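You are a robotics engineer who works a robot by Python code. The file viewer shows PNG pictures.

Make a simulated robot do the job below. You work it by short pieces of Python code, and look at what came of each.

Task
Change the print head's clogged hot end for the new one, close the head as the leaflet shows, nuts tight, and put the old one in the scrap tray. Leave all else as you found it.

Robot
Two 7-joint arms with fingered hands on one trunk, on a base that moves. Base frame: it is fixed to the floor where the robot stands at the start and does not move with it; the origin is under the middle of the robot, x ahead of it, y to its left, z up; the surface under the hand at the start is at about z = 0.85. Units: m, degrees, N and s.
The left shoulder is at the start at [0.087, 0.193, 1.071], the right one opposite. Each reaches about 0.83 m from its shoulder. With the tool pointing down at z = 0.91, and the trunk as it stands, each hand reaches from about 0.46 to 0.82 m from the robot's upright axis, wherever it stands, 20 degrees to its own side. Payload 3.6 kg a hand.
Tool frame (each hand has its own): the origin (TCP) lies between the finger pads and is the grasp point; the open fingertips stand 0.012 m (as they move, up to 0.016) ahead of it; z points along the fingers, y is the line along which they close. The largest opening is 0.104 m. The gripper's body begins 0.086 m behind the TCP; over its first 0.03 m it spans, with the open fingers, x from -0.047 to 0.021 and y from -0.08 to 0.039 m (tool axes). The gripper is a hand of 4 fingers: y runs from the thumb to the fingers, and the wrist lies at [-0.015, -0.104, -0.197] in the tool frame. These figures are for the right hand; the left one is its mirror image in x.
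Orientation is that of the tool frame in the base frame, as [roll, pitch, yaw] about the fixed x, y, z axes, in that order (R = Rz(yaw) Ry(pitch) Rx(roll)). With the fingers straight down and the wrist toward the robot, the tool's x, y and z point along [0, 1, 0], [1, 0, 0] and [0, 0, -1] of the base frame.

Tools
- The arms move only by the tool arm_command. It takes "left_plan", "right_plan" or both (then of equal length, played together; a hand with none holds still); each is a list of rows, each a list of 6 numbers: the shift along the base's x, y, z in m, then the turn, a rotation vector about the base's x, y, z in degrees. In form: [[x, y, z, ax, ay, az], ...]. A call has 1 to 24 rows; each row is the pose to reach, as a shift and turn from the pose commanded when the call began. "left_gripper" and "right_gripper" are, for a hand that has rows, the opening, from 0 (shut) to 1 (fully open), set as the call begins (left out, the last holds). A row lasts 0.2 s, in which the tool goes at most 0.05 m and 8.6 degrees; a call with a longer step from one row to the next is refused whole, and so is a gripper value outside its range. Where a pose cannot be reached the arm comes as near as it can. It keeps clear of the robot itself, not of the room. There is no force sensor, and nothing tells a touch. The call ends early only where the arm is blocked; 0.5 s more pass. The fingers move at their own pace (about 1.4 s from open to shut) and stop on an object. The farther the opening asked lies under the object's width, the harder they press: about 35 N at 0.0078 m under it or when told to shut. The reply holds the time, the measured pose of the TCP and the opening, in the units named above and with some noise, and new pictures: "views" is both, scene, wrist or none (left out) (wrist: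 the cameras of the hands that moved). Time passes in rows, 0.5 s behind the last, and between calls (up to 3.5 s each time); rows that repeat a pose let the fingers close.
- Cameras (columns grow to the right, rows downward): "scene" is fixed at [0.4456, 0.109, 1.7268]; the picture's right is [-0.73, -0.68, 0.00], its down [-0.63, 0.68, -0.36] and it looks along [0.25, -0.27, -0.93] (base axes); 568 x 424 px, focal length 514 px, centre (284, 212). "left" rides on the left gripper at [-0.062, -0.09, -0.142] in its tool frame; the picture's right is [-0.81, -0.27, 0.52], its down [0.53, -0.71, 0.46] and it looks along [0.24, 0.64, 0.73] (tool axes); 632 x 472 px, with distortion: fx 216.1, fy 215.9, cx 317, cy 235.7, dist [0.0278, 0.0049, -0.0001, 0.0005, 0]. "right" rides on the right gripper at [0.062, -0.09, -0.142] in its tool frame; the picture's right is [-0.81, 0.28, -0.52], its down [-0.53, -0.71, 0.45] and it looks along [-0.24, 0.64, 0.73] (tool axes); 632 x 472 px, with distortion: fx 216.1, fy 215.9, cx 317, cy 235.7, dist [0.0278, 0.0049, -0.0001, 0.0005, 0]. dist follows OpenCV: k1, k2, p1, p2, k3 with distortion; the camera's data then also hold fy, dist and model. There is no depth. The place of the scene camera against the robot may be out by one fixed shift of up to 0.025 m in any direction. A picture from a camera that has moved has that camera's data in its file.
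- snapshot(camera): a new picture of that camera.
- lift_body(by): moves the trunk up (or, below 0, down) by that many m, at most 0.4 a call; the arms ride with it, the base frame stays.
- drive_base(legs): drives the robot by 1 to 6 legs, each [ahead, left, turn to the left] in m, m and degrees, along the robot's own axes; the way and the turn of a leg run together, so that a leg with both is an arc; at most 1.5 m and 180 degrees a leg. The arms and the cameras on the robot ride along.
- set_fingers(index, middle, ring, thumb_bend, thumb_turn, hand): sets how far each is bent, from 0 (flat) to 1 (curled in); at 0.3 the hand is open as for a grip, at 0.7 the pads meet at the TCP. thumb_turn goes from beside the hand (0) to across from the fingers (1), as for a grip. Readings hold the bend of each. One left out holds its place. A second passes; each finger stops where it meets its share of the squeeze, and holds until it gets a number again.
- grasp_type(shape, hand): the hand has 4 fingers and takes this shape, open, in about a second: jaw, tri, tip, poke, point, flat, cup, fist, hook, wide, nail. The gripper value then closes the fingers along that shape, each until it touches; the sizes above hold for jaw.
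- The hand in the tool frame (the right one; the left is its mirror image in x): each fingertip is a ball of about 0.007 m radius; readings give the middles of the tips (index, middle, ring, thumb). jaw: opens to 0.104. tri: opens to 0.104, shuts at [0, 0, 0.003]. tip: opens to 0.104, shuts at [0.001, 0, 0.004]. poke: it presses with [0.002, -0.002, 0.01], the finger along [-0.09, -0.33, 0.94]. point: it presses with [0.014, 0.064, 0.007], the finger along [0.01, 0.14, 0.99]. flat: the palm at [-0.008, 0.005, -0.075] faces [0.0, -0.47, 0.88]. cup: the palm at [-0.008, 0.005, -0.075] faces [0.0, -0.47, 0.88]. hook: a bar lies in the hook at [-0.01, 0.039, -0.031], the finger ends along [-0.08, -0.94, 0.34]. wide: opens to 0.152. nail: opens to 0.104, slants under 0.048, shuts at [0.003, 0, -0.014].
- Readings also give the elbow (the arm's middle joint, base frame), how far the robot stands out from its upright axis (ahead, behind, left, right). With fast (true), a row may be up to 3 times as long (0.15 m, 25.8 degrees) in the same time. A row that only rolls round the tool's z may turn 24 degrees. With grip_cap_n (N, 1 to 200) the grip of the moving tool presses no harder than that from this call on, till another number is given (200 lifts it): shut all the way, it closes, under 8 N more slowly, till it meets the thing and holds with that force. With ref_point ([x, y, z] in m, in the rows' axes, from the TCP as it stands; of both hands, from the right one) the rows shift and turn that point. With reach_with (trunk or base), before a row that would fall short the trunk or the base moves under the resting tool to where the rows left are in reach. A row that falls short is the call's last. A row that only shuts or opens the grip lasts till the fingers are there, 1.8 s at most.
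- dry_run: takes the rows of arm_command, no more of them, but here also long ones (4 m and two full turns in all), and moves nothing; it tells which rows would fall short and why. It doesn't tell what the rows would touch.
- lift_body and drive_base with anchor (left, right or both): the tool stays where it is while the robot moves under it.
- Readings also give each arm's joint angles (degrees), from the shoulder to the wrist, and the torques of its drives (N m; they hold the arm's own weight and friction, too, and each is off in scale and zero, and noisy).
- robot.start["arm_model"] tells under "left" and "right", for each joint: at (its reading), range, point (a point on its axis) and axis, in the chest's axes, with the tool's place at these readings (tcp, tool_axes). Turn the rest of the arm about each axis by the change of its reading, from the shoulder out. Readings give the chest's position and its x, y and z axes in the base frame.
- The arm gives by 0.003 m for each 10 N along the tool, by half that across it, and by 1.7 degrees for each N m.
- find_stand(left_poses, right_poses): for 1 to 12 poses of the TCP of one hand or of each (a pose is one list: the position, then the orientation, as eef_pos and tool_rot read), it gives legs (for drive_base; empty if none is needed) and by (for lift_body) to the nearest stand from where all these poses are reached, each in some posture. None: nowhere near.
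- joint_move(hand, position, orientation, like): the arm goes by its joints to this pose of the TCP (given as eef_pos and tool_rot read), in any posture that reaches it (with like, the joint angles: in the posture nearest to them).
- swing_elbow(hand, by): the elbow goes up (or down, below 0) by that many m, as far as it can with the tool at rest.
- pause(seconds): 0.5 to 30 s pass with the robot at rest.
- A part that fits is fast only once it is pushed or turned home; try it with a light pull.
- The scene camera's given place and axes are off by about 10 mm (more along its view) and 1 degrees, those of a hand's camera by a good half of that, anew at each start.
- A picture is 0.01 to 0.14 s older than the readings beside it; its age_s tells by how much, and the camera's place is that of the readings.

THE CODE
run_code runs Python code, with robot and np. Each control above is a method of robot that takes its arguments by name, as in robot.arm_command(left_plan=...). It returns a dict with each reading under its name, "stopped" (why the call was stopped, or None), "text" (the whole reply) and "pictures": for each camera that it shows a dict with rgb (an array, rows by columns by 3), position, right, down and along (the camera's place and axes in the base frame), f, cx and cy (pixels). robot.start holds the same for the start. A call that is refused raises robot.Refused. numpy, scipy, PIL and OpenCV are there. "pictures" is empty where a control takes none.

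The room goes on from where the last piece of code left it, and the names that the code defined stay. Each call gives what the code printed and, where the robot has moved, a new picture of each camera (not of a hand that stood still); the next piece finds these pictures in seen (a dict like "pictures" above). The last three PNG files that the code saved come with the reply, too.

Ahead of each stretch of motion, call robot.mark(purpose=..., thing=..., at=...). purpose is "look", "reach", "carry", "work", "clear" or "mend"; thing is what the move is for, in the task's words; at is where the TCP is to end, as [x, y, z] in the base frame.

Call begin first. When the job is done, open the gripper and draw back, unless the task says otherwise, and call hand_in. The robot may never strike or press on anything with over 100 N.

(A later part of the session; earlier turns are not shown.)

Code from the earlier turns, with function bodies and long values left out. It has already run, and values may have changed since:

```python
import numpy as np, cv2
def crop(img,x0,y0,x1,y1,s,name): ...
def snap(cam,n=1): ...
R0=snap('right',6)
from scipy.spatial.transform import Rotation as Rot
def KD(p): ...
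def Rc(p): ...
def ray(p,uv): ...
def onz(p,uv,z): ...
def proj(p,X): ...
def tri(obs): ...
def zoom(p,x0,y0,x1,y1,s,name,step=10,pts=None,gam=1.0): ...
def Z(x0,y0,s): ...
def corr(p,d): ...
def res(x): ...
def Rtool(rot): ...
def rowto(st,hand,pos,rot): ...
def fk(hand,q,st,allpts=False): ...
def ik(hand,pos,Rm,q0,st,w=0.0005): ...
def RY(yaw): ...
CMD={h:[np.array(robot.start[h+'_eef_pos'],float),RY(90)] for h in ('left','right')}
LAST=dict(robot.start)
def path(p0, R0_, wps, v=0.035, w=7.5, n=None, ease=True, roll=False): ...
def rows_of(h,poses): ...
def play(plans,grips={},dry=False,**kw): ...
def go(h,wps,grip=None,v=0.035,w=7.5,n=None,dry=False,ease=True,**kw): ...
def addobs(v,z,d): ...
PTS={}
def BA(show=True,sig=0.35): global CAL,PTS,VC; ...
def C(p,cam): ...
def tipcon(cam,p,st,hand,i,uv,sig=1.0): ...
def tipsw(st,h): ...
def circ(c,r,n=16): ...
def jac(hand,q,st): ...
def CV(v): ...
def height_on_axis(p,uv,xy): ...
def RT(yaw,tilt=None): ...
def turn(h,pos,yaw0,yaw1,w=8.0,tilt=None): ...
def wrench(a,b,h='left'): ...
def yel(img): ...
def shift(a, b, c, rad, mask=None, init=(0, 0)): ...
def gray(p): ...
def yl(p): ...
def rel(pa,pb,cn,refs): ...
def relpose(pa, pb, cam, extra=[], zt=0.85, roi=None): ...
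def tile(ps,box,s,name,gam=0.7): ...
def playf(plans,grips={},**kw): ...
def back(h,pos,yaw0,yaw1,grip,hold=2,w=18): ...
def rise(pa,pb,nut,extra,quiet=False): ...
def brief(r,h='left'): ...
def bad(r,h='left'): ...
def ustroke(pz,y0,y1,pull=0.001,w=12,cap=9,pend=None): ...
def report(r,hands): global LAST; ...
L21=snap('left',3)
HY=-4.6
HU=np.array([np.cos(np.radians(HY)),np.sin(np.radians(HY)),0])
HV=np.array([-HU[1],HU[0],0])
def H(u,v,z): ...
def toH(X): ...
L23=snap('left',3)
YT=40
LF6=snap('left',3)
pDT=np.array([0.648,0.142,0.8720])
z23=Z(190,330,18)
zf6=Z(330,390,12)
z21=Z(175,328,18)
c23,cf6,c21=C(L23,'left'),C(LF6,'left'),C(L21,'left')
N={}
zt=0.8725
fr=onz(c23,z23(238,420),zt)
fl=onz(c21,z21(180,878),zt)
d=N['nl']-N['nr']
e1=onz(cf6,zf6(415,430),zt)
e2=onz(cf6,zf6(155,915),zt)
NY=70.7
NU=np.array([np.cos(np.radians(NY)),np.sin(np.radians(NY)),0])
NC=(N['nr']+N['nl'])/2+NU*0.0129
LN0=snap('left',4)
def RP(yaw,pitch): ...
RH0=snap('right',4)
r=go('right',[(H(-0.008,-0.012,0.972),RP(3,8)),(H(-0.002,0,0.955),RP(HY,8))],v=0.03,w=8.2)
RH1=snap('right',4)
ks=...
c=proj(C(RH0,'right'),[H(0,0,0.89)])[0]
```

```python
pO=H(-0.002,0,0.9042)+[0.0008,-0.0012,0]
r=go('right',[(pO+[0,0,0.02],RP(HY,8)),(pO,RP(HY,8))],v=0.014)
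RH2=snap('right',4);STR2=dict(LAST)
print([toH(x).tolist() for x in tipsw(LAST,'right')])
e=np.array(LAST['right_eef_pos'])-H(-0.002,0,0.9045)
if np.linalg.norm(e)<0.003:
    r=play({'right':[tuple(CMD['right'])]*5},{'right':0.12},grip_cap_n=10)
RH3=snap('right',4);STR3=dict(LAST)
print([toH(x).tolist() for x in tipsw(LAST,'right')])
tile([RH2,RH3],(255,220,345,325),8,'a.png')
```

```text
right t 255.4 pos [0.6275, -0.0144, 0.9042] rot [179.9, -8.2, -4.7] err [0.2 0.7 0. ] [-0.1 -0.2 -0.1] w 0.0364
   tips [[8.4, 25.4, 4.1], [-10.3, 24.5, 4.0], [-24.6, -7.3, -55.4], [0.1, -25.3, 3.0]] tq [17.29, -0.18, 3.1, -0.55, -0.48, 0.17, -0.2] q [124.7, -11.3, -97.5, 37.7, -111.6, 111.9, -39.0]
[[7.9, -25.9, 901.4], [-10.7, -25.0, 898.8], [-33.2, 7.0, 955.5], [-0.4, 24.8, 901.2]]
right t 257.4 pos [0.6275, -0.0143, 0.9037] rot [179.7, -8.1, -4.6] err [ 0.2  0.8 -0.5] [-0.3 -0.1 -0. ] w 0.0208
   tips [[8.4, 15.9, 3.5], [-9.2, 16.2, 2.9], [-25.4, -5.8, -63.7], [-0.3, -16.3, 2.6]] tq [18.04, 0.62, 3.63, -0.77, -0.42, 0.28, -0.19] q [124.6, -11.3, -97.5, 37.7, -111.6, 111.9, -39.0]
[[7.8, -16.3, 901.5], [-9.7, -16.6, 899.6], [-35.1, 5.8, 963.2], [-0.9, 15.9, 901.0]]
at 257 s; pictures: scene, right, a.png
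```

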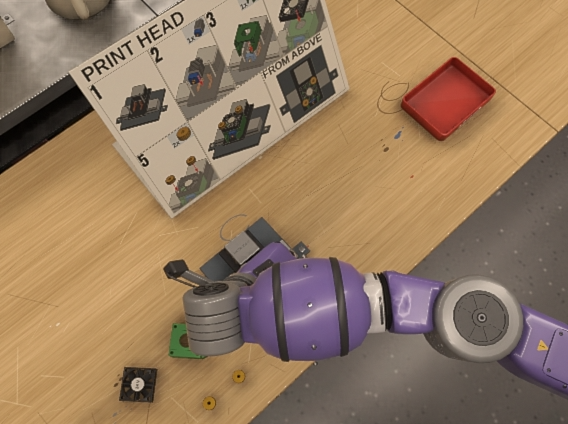

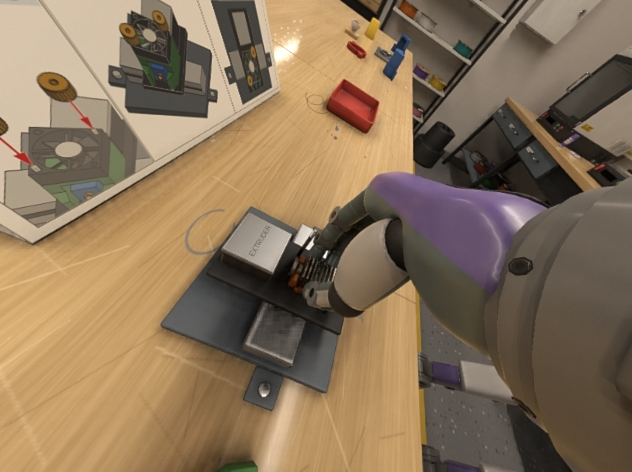

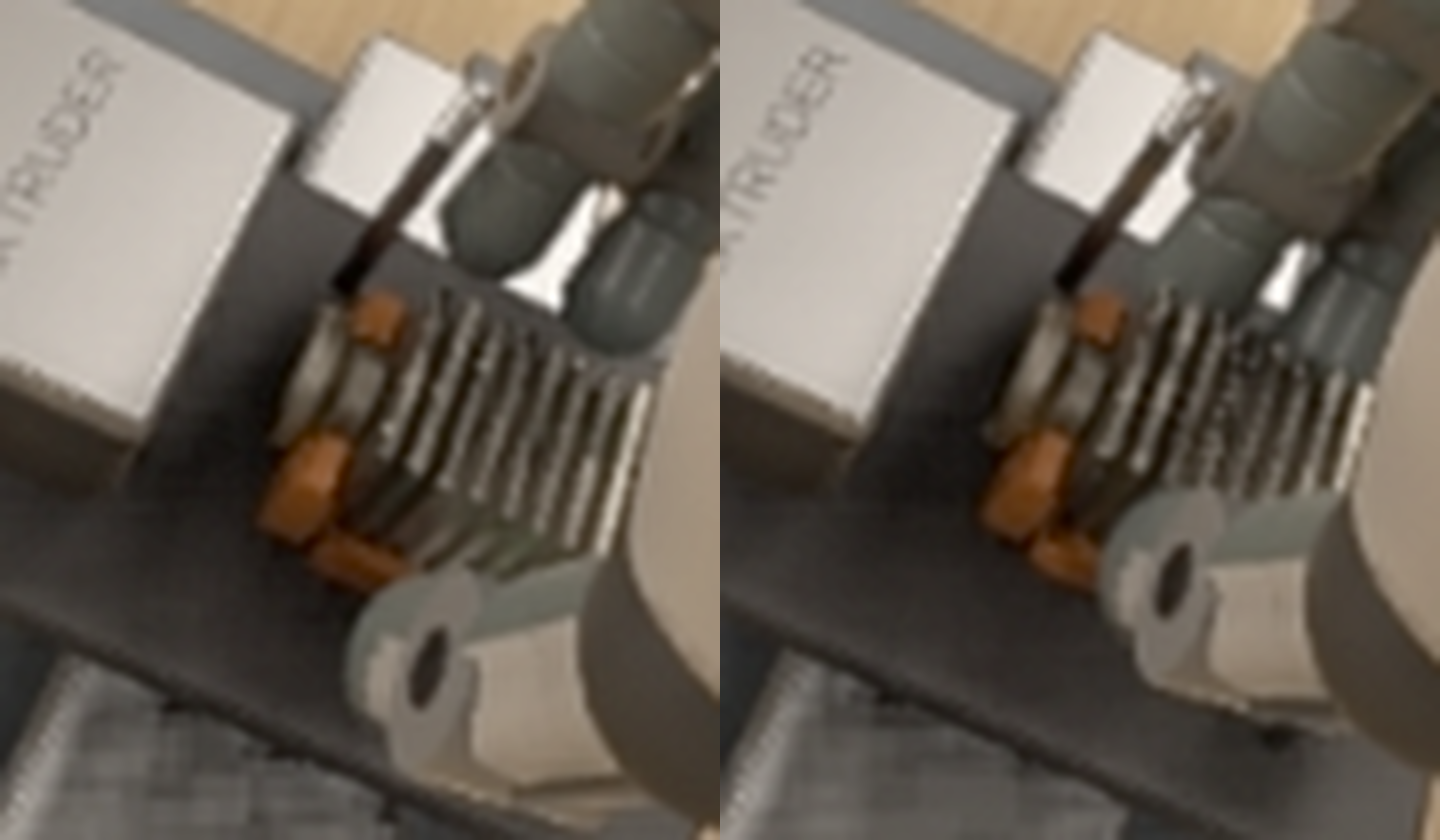

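```python
robot.mark(purpose='work',thing='old hot end',at=[float(a) for a in pO+[0,0,0.02]])
r=play({'right':[(pO+[0,0,z],RP(HY,8)) for z in (0.002,0.005,0.009,0.014,0.02)]})
RH4=snap('right',4);STR4=dict(LAST)
tile([RH3,RH4],(255,220,345,325),8,'a.png')
```

```text
right t 258.7 pos [0.6287, -0.0149, 0.925] rot [179.8, -8.1, -4.6] err [1.4 0.2 0.8] [-0.2 -0.1 -0. ] w 0.021
   tips [[8.4, 15.9, 3.5], [-9.2, 16.2, 2.9], [-25.2, -3.6, -65.9], [-0.3, -16.3, 2.6]] tq [17.86, 0.46, 3.74, -1.3, -0.44, 0.37, -0.21] q [126.6, -11.3, -96.9, 37.6, -111.0, 113.3, -40.0]
at 259 s; pictures: scene, right, a.png
```

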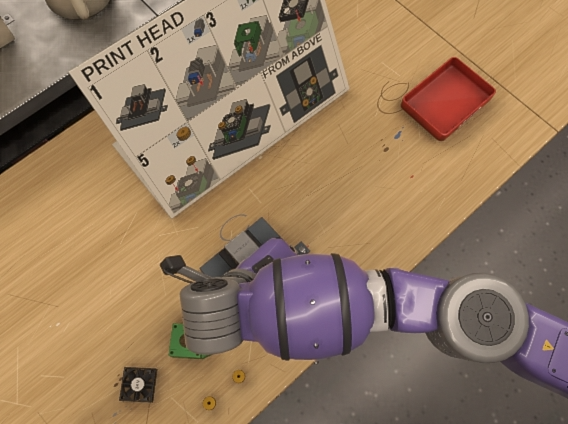

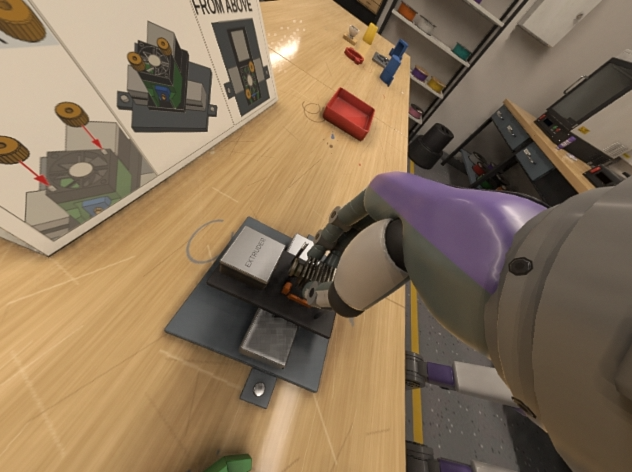

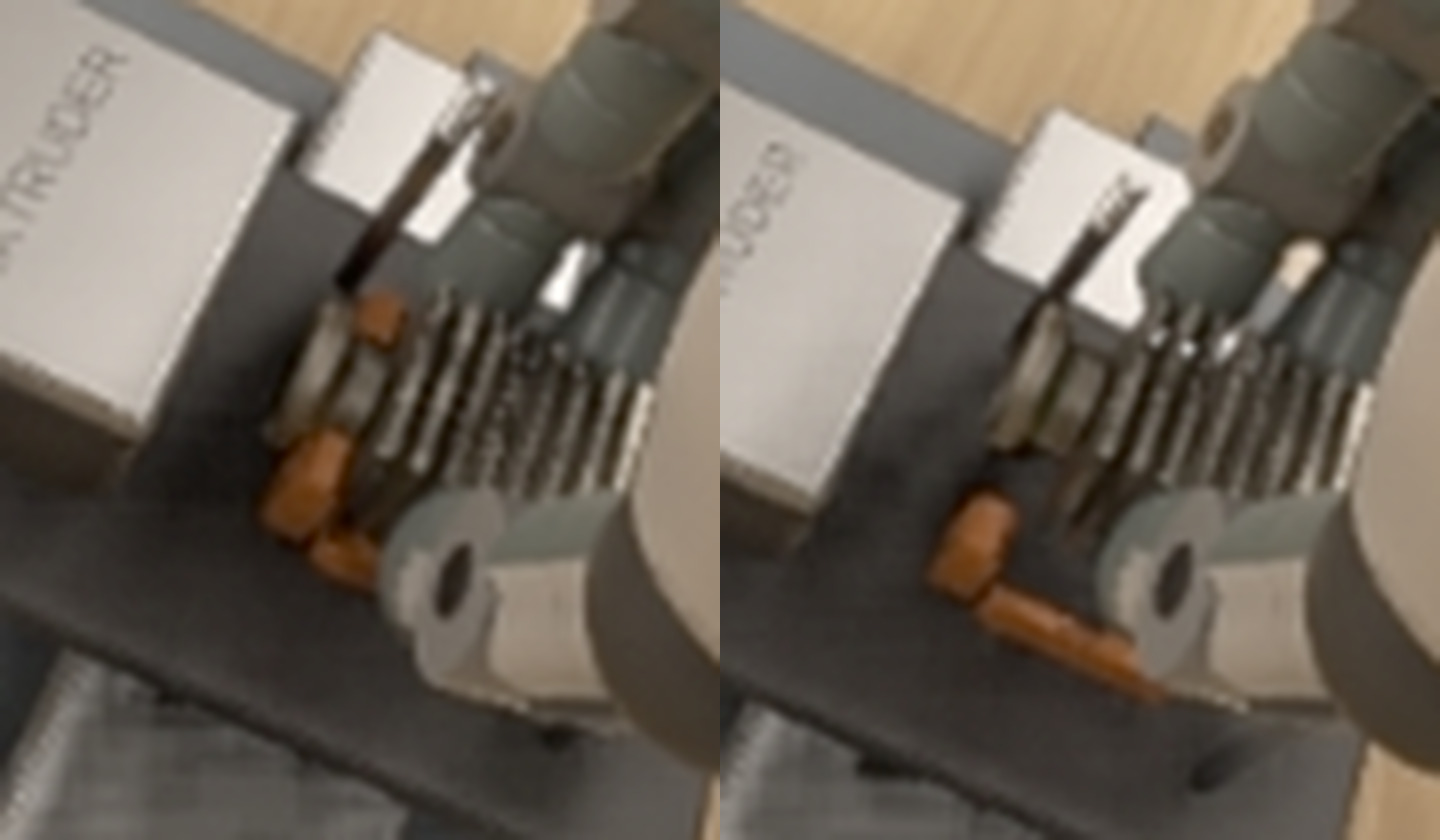

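```python
VERB=False
def RO(d): return Rot.from_euler('z',d,degrees=True)*RP(HY,8)
pT=np.array([0.622,-0.492,0.8755])
play({'right':[(pO+[0,0,0.06],RO(0)),(H(-0.02,-0.08,0.985),RO(35)),(np.array([0.61,-0.35,0.96]),RO(65)),(pT+[0,0,0.04],RO(75)),(pT,RO(75))]},dry=True)
robot.mark(purpose='carry',thing='old hot end',at=[float(a) for a in pT])
r=go('right',[(pO+[0,0,0.058],RO(0)),(H(-0.022,-0.07,0.978),RO(38))],v=0.025,w=8.2)
RH5=snap('right',4);STR5=dict(LAST)
r=go('right',[([0.612,-0.36,0.965],RO(66)),(pT+[0,0,0.05],RO(75))],v=0.042,w=8.2)
RT1=snap('right',3);SE=snap('scene',4)
c=proj(C(RH5,'right'),[H(0,0,0.89)])[0];print(int(c[0]-70),int(c[1]-65))
zoom(RH5,c[0]-70,c[1]-65,c[0]+70,c[1]+65,8,'a.png',gam=0.7)
zoom(RT1,180,180,420,400,5,'b.png',pts=proj(C(RT1,'right'),[[0.6677,-0.58,0.877],[0.5646,-0.571,0.877],[0.6786,-0.4338,0.877],[0.5764,-0.4276,0.877],[pT[0],pT[1],0.853]]))
```

```text
every row is in reach
right t 260.7 pos [0.6004, -0.0822, 0.9786] rot [180.0, -8.1, 33.4] err [-0.6 -0.2  0.6] [ 0.1 -0.1 -0. ] w 0.0209
right t 263.5 pos [0.6211, -0.4921, 0.9263] rot [179.9, -8.1, 70.5] err [-0.9 -0.1  0.8] [ 0.1 -0.1  0.1] w 0.0209
148 251
at 263 s; pictures: scene, right, a.png, b.png
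```

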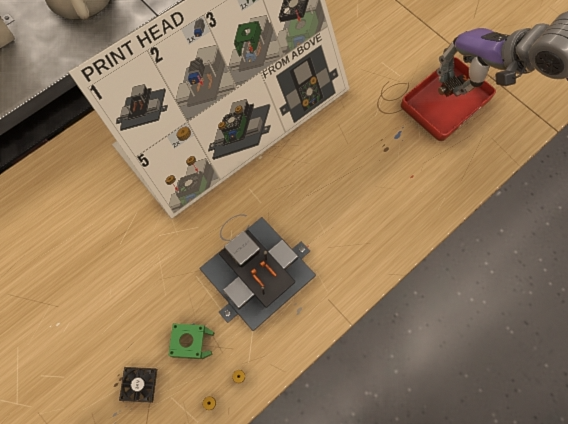

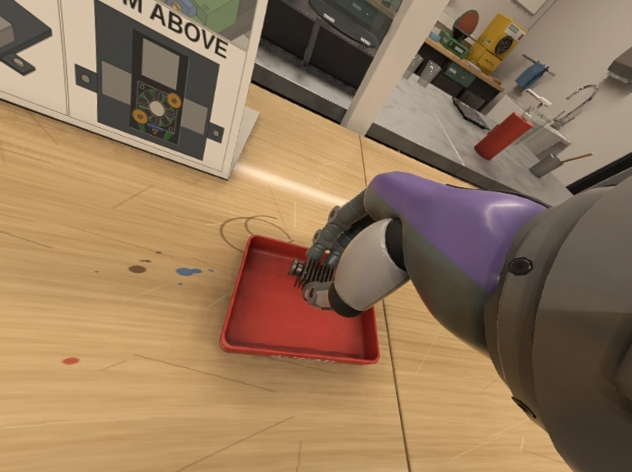

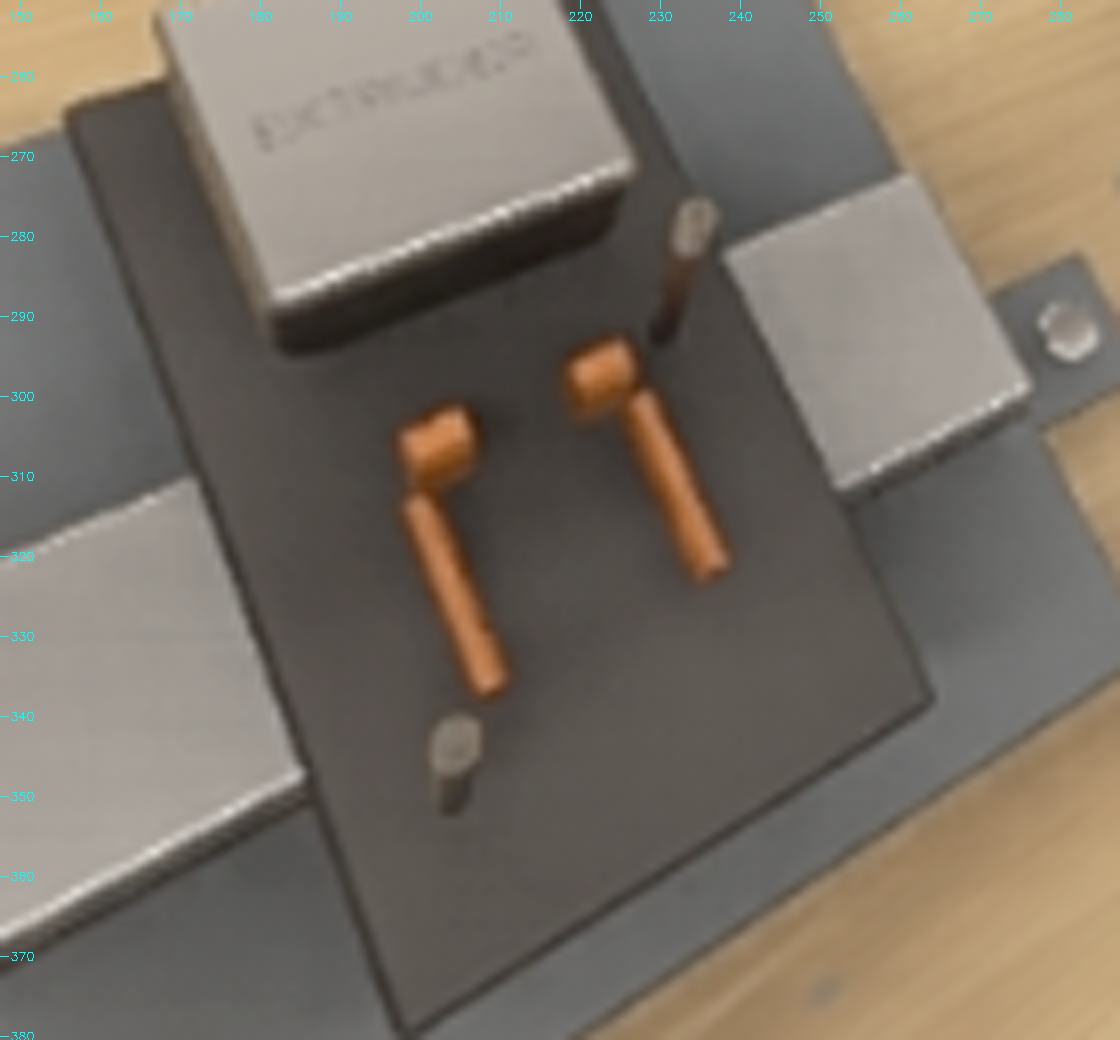

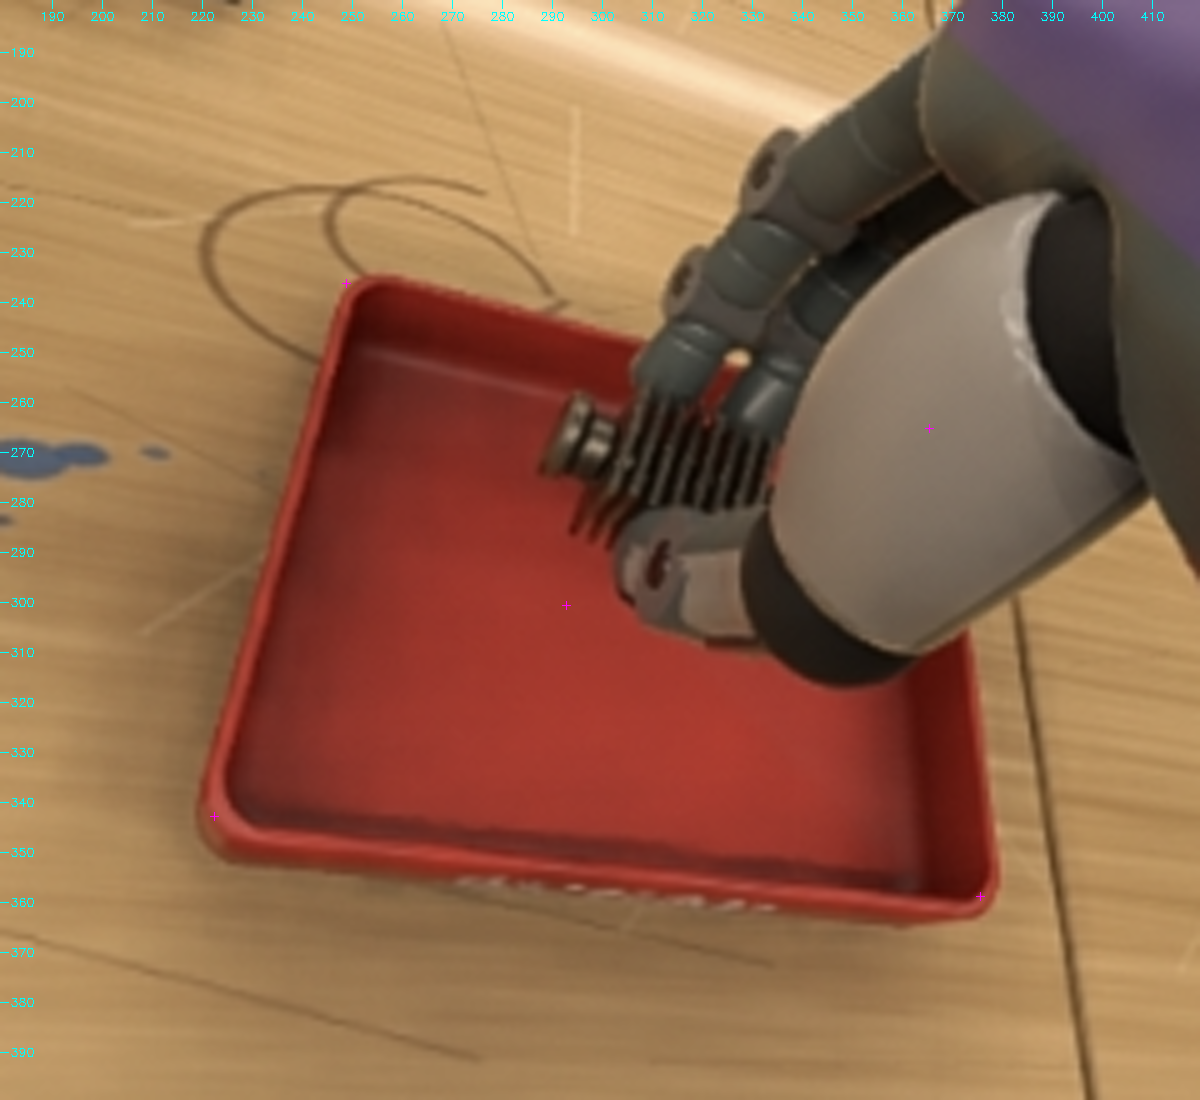

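```python
r=go('right',[(pT+[0,0,0.008],RO(75)),(pT-[0,0,0.001],RO(75))],v=0.015)
RT2=snap('right',2)
robot.mark(purpose='clear',thing='old hot end',at=[0.622,-0.492,0.93])
r=play({'right':[tuple(CMD['right'])]*3+[(pT+[0,0,z],RO(75)) for z in (0.006,0.025,0.05)]},{'right':0.38})
RT3=snap('right',3)
tile([RT2,RT3],(240,220,380,350),5,'a.png')
def campose(h,pos,R,ref,st):
    Rt=Rtool(st[h+'_tool_rot']).as_matrix();M=R.as_matrix()@Rt.T;q=dict(ref)
    q['position']=np.array(pos)+M@(ref['position']-st[h+'_eef_pos'])
    for k in ('right','down','along'): q[k]=M@ref[k]
    return C(q,h)
for pos,yaw in (([0.5426,-0.2247,1.089],90),([0.62,-0.25,0.89],125),([0.58,-0.24,0.89],115),([0.56,-0.24,0.89],105),([0.54,-0.22,0.89],100),([0.58,-0.22,0.89],115),([0.52,-0.20,0.89],95)):
    p=campose('right',pos,RY(yaw),R0,robot.start);X=H(0,0,0.925);u=proj(p,[X,X+HU*.001,X+HV*.001,X+[0,0,.001]])
    print(pos,yaw,np.round(p['position'],3),np.round(u[0]),np.round(u[1:]-u[0],2).tolist(),np.round(proj(p,[PTS['nutA'],PTS['car_nl'],PTS['nutB']])).tolist())
```

```text
right t 264.8 pos [0.6212, -0.4916, 0.8762] rot [179.8, -8.1, 70.4] err [-0.8  0.4  1.7] [ 0.  -0.2 -0. ] w 0.0198
right t 267.4 pos [0.6224, -0.4907, 0.9248] rot [179.6, -8.1, 70.3] err [ 0.4  1.3 -0.7] [-0.  -0.4 -0.2] w 0.0399
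[0.5426, -0.2247, 1.089] 90 [ 0.448 -0.161  1.236] [150. 188.] [[0.62, -0.38], [-0.7, -0.46], [-0.03, -0.44]] [[121.0, 181.0], [104.0, 208.0], [176.0, 186.0]]
[0.62, -0.25, 0.89] 125 [ 0.506 -0.252  1.037] [212.  32.] [[1.16, 0.48], [-0.41, -0.79], [0.16, -1.3]] [[179.0, -11.0], [149.0, 42.0], [245.0, 44.0]]
[0.58, -0.24, 0.89] 115 [ 0.467 -0.223  1.037] [215.  36.] [[1.07, 0.32], [-0.61, -0.86], [0.17, -1.29]] [[179.0, -6.0], [148.0, 50.0], [249.0, 46.0]]
[0.56, -0.24, 0.89] 105 [ 0.452 -0.203  1.037] [186.  22.] [[1.14, 0.24], [-0.88, -1.0], [0.06, -1.46]] [[140.0, -24.0], [111.0, 42.0], [225.0, 32.0]]
[0.54, -0.22, 0.89] 100 [ 0.435 -0.174  1.037] [200.  36.] [[0.98, 0.1], [-0.94, -0.98], [0.12, -1.37]] [[157.0, -6.0], [126.0, 58.0], [238.0, 43.0]]
[0.58, -0.22, 0.89] 115 [ 0.467 -0.203  1.037] [229.  54.] [[1.01, 0.25], [-0.61, -0.85], [0.23, -1.21]] [[195.0, 15.0], [161.0, 67.0], [262.0, 63.0]]
[0.52, -0.2, 0.89] 95 [ 0.42  -0.145  1.037] [214.  46.] [[0.82, -0.03], [-0.98, -0.94], [0.18, -1.29]] [[174.0, 10.0], [143.0, 72.0], [250.0, 51.0]]
at 267 s; pictures: scene, right, a.png
```

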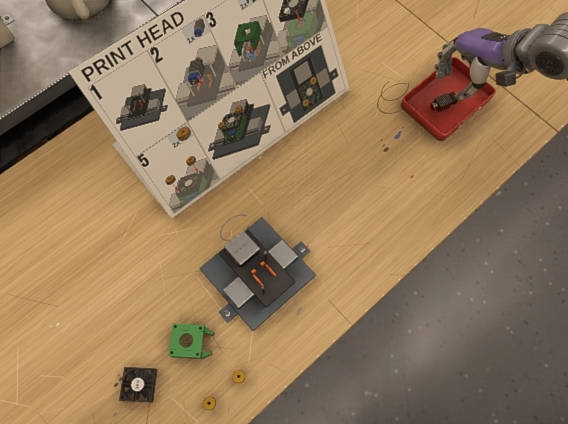

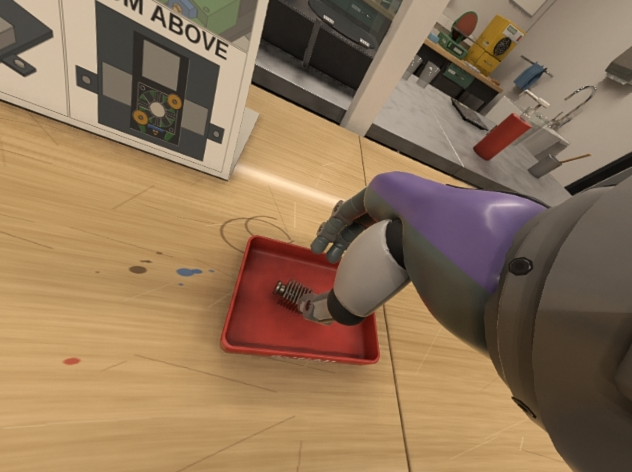

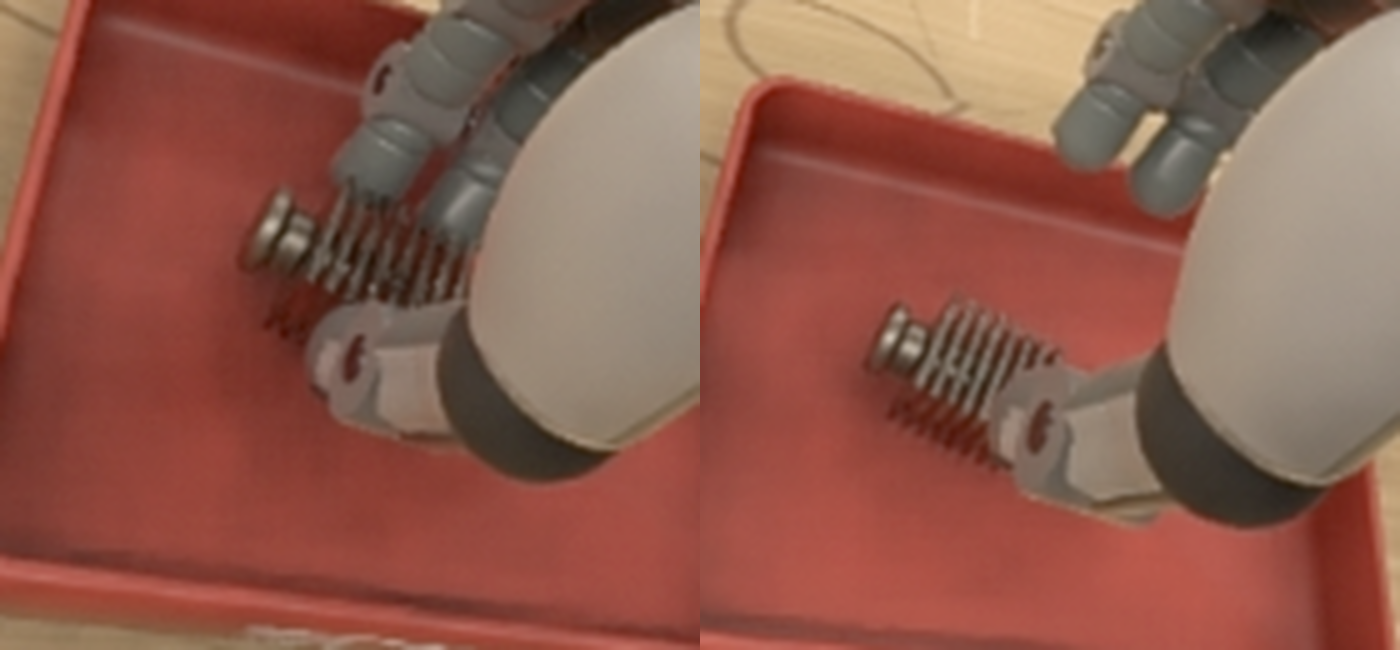

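```python
for pos,yaw,tl in (([0.62,-0.17,0.915],118,-25),([0.60,-0.18,0.915],110,-25),([0.61,-0.18,0.92],112,-30),([0.63,-0.18,0.915],120,-20)):
    p=campose('right',pos,RT(yaw,tl),R0,robot.start);X=H(0,0,0.925);u=proj(p,[X,X+HU*.001,X+HV*.001,X+[0,0,.001]])
    print(pos,yaw,np.round(p['position'],3),np.round(u[0]),np.round(u[1:]-u[0],2).tolist(),np.round(proj(p,[PTS['nutA'],PTS['car_nl'],PTS['nutB']])).tolist())
    pr=(np.array(pos),RT(yaw,tl))
    play({'right':[(np.array([0.61,-0.35,0.96]),RT(95,-12)),pr],'left':[(np.array([0.6,0.2,0.97]),RY(70)),(np.array([0.61,0.1,0.97]),RY(70))]+[(PTS['nutA']+[0,0,0.003],RY(a)) for a in (70,110,140,155)]+[(PTS['nutB']+[0,0,0.003],RY(a)) for a in (120,140,150)]},dry=True)
```

```text
[0.62, -0.17, 0.915] 118 [ 0.459 -0.184  1.008] [218. 153.] [[0.87, 0.24], [-0.56, -0.6], [0.4, -0.86]] [[191.0, 125.0], [144.0, 162.0], [249.0, 161.0]]
every row is in reach
[0.6, -0.18, 0.915] 110 [ 0.439 -0.171  1.008] [207. 145.] [[0.84, 0.19], [-0.67, -0.63], [0.39, -0.88]] [[178.0, 117.0], [130.0, 156.0], [239.0, 152.0]]
every row is in reach
[0.61, -0.18, 0.92] 112 [ 0.442 -0.179  1.   ] [200. 155.] [[0.86, 0.24], [-0.65, -0.59], [0.42, -0.87]] [[171.0, 127.0], [120.0, 165.0], [232.0, 163.0]]
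every row is in reach
[0.63, -0.18, 0.915] 120 [ 0.477 -0.195  1.021] [210. 140.] [[0.98, 0.26], [-0.52, -0.64], [0.36, -0.91]] [[181.0, 110.0], [137.0, 148.0], [242.0, 149.0]]
every row is in reach
at 267 s; pictures: scene
```

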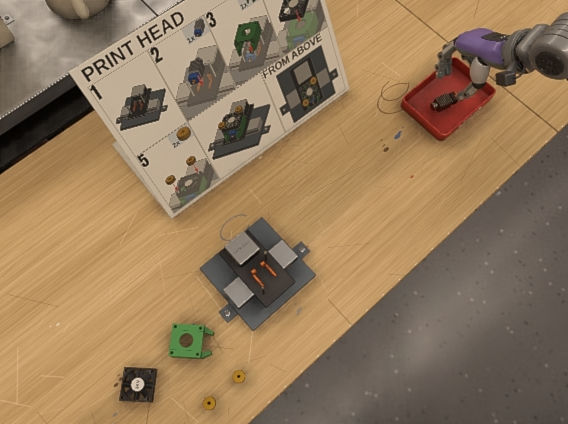

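```python
pW=np.array([0.625,-0.175,0.915]);RW=RT(119,-23)
robot.mark(purpose='look',thing='print head',at=[float(a) for a in pW])
r=go('right',[([0.615,-0.36,0.95],RT(92,-10)),(pW,RW)],v=0.04,w=8.2)
RW0=snap('right',5)
pN=np.array([NC[0],NC[1],0.8724])-NU*0.0025
robot.mark(purpose='reach',thing='new hot end',at=[float(a) for a in pN])
r=go('left',[(pN,RY(NY))],v=0.016)
LN1=snap('left',4);STN1=dict(LAST)
r=play({'left':[tuple(CMD['left'])]*5},{'left':0.12},grip_cap_n=10)
LN2=snap('left',4);STN2=dict(LAST);print(LAST['left_fingertips'])
tile([LN1,LN2],(295,235,385,320),8,'a.png')
zoom(RW0,110,95,300,230,7,'b.png',gam=0.7)
```

```text
right t 269.9 pos [0.6254, -0.1741, 0.9165] rot [156.9, -0.1, 119.0] err [0.4 0.9 1.5] [ 0.1 -0.  -0. ] w 0.0399
left t 271.0 pos [0.5989, 0.3374, 0.8707] rot [-180.0, 0.1, 70.7] err [-1.   0.8 -1.7] [-0.1  0.  -0. ] w 0.0389
left t 272.7 pos [0.5989, 0.3374, 0.8708] rot [-180.0, 0.1, 70.7] err [-1.   0.8 -1.6] [-0.1  0.  -0. ] w 0.0213
[[-0.0085, 0.0171, 0.0035], [0.0092, 0.0167, 0.0027], [0.0256, -0.0055, -0.0648], [0.0001, -0.0152, 0.0022]]
at 273 s; pictures: scene, right, left, a.png, b.png
```

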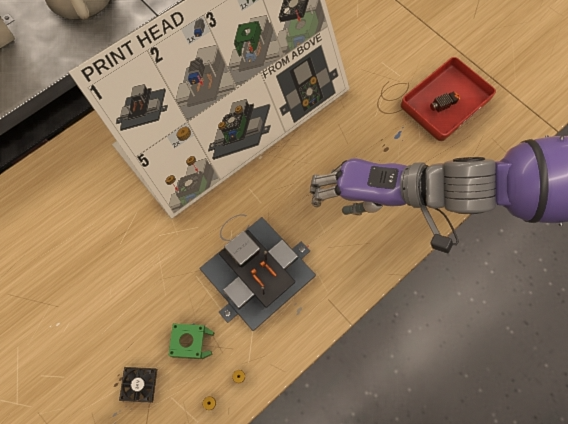

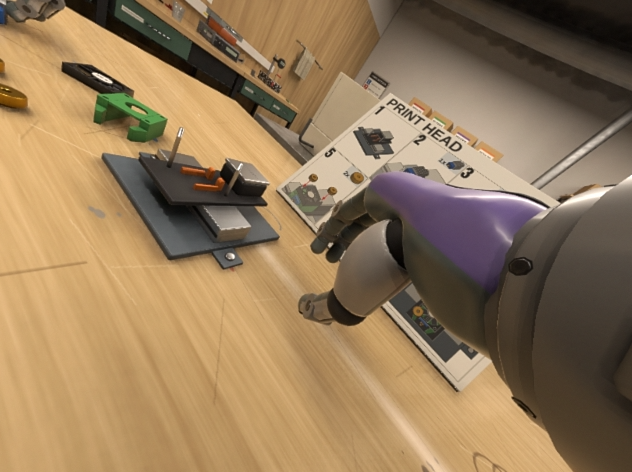

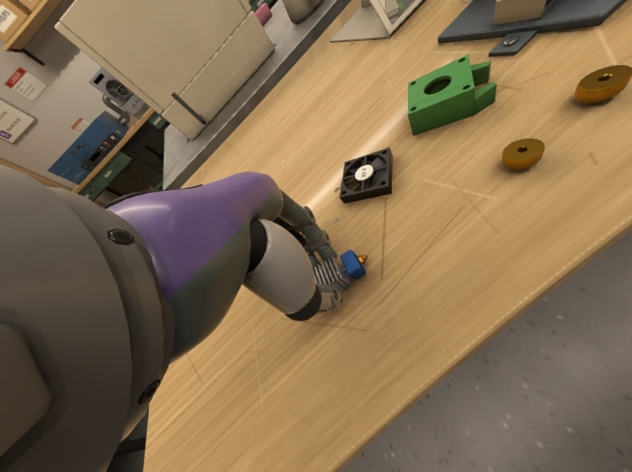

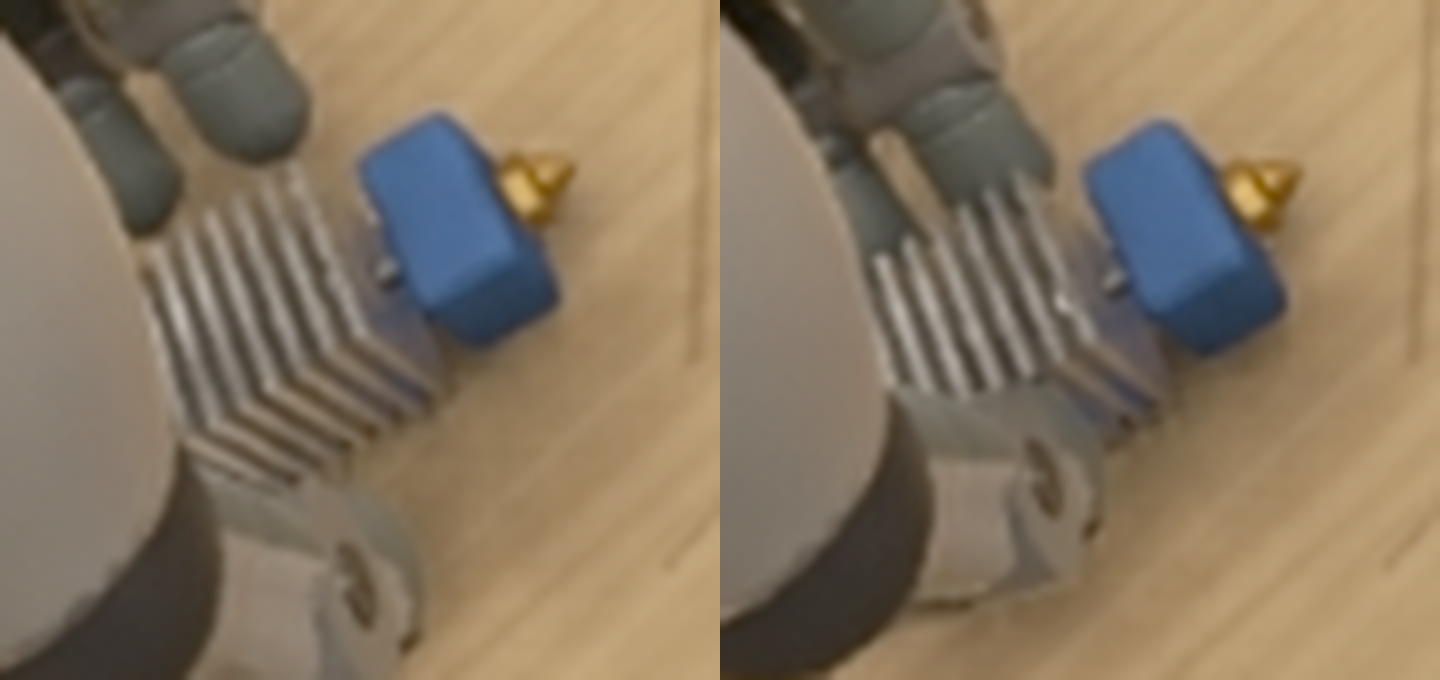

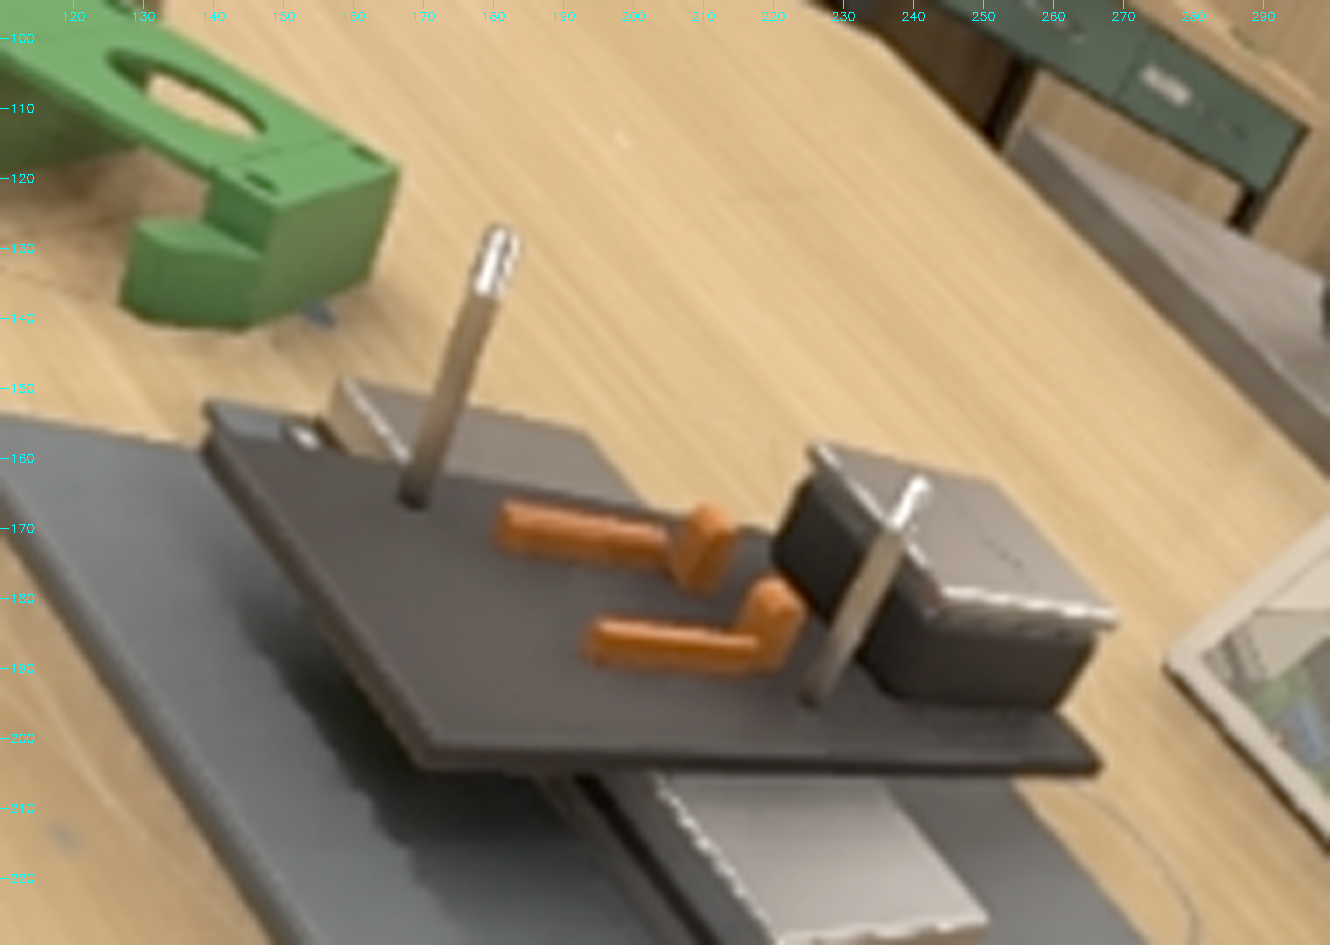

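```python
pS=H(-0.0027,0,0.9045)+[0.0004,-0.0003,0]
robot.mark(purpose='carry',thing='new hot end',at=[float(a) for a in pS])
r=go('left',[(pN+[0,0,0.03],RY(NY-3)),([0.615,0.24,0.945],RY(48)),(H(-0.003,0.05,0.965),RY(2)),(pS+[0,0,0.052],RY(HY))],v=0.035,w=8.2)
LN3=snap('left',4);STN3=dict(LAST);RN3=snap('right',4)
zoom(LN3,295,230,415,345,9,'a.png',gam=0.7)
zoom(RN3,140,75,300,215,8,'b.png',gam=0.7)
tile([LN2,LN3],(295,235,385,320),8,'c.png')
```

```text
left t 275.8 pos [0.6248, -0.0147, 0.954] rot [180.0, 0.1, -4.7] err [-1.4 -0.6 -2.5] [ 0.   0.1 -0.1] w 0.021
at 276 s; pictures: scene, left, a.png, b.png, c.png
```

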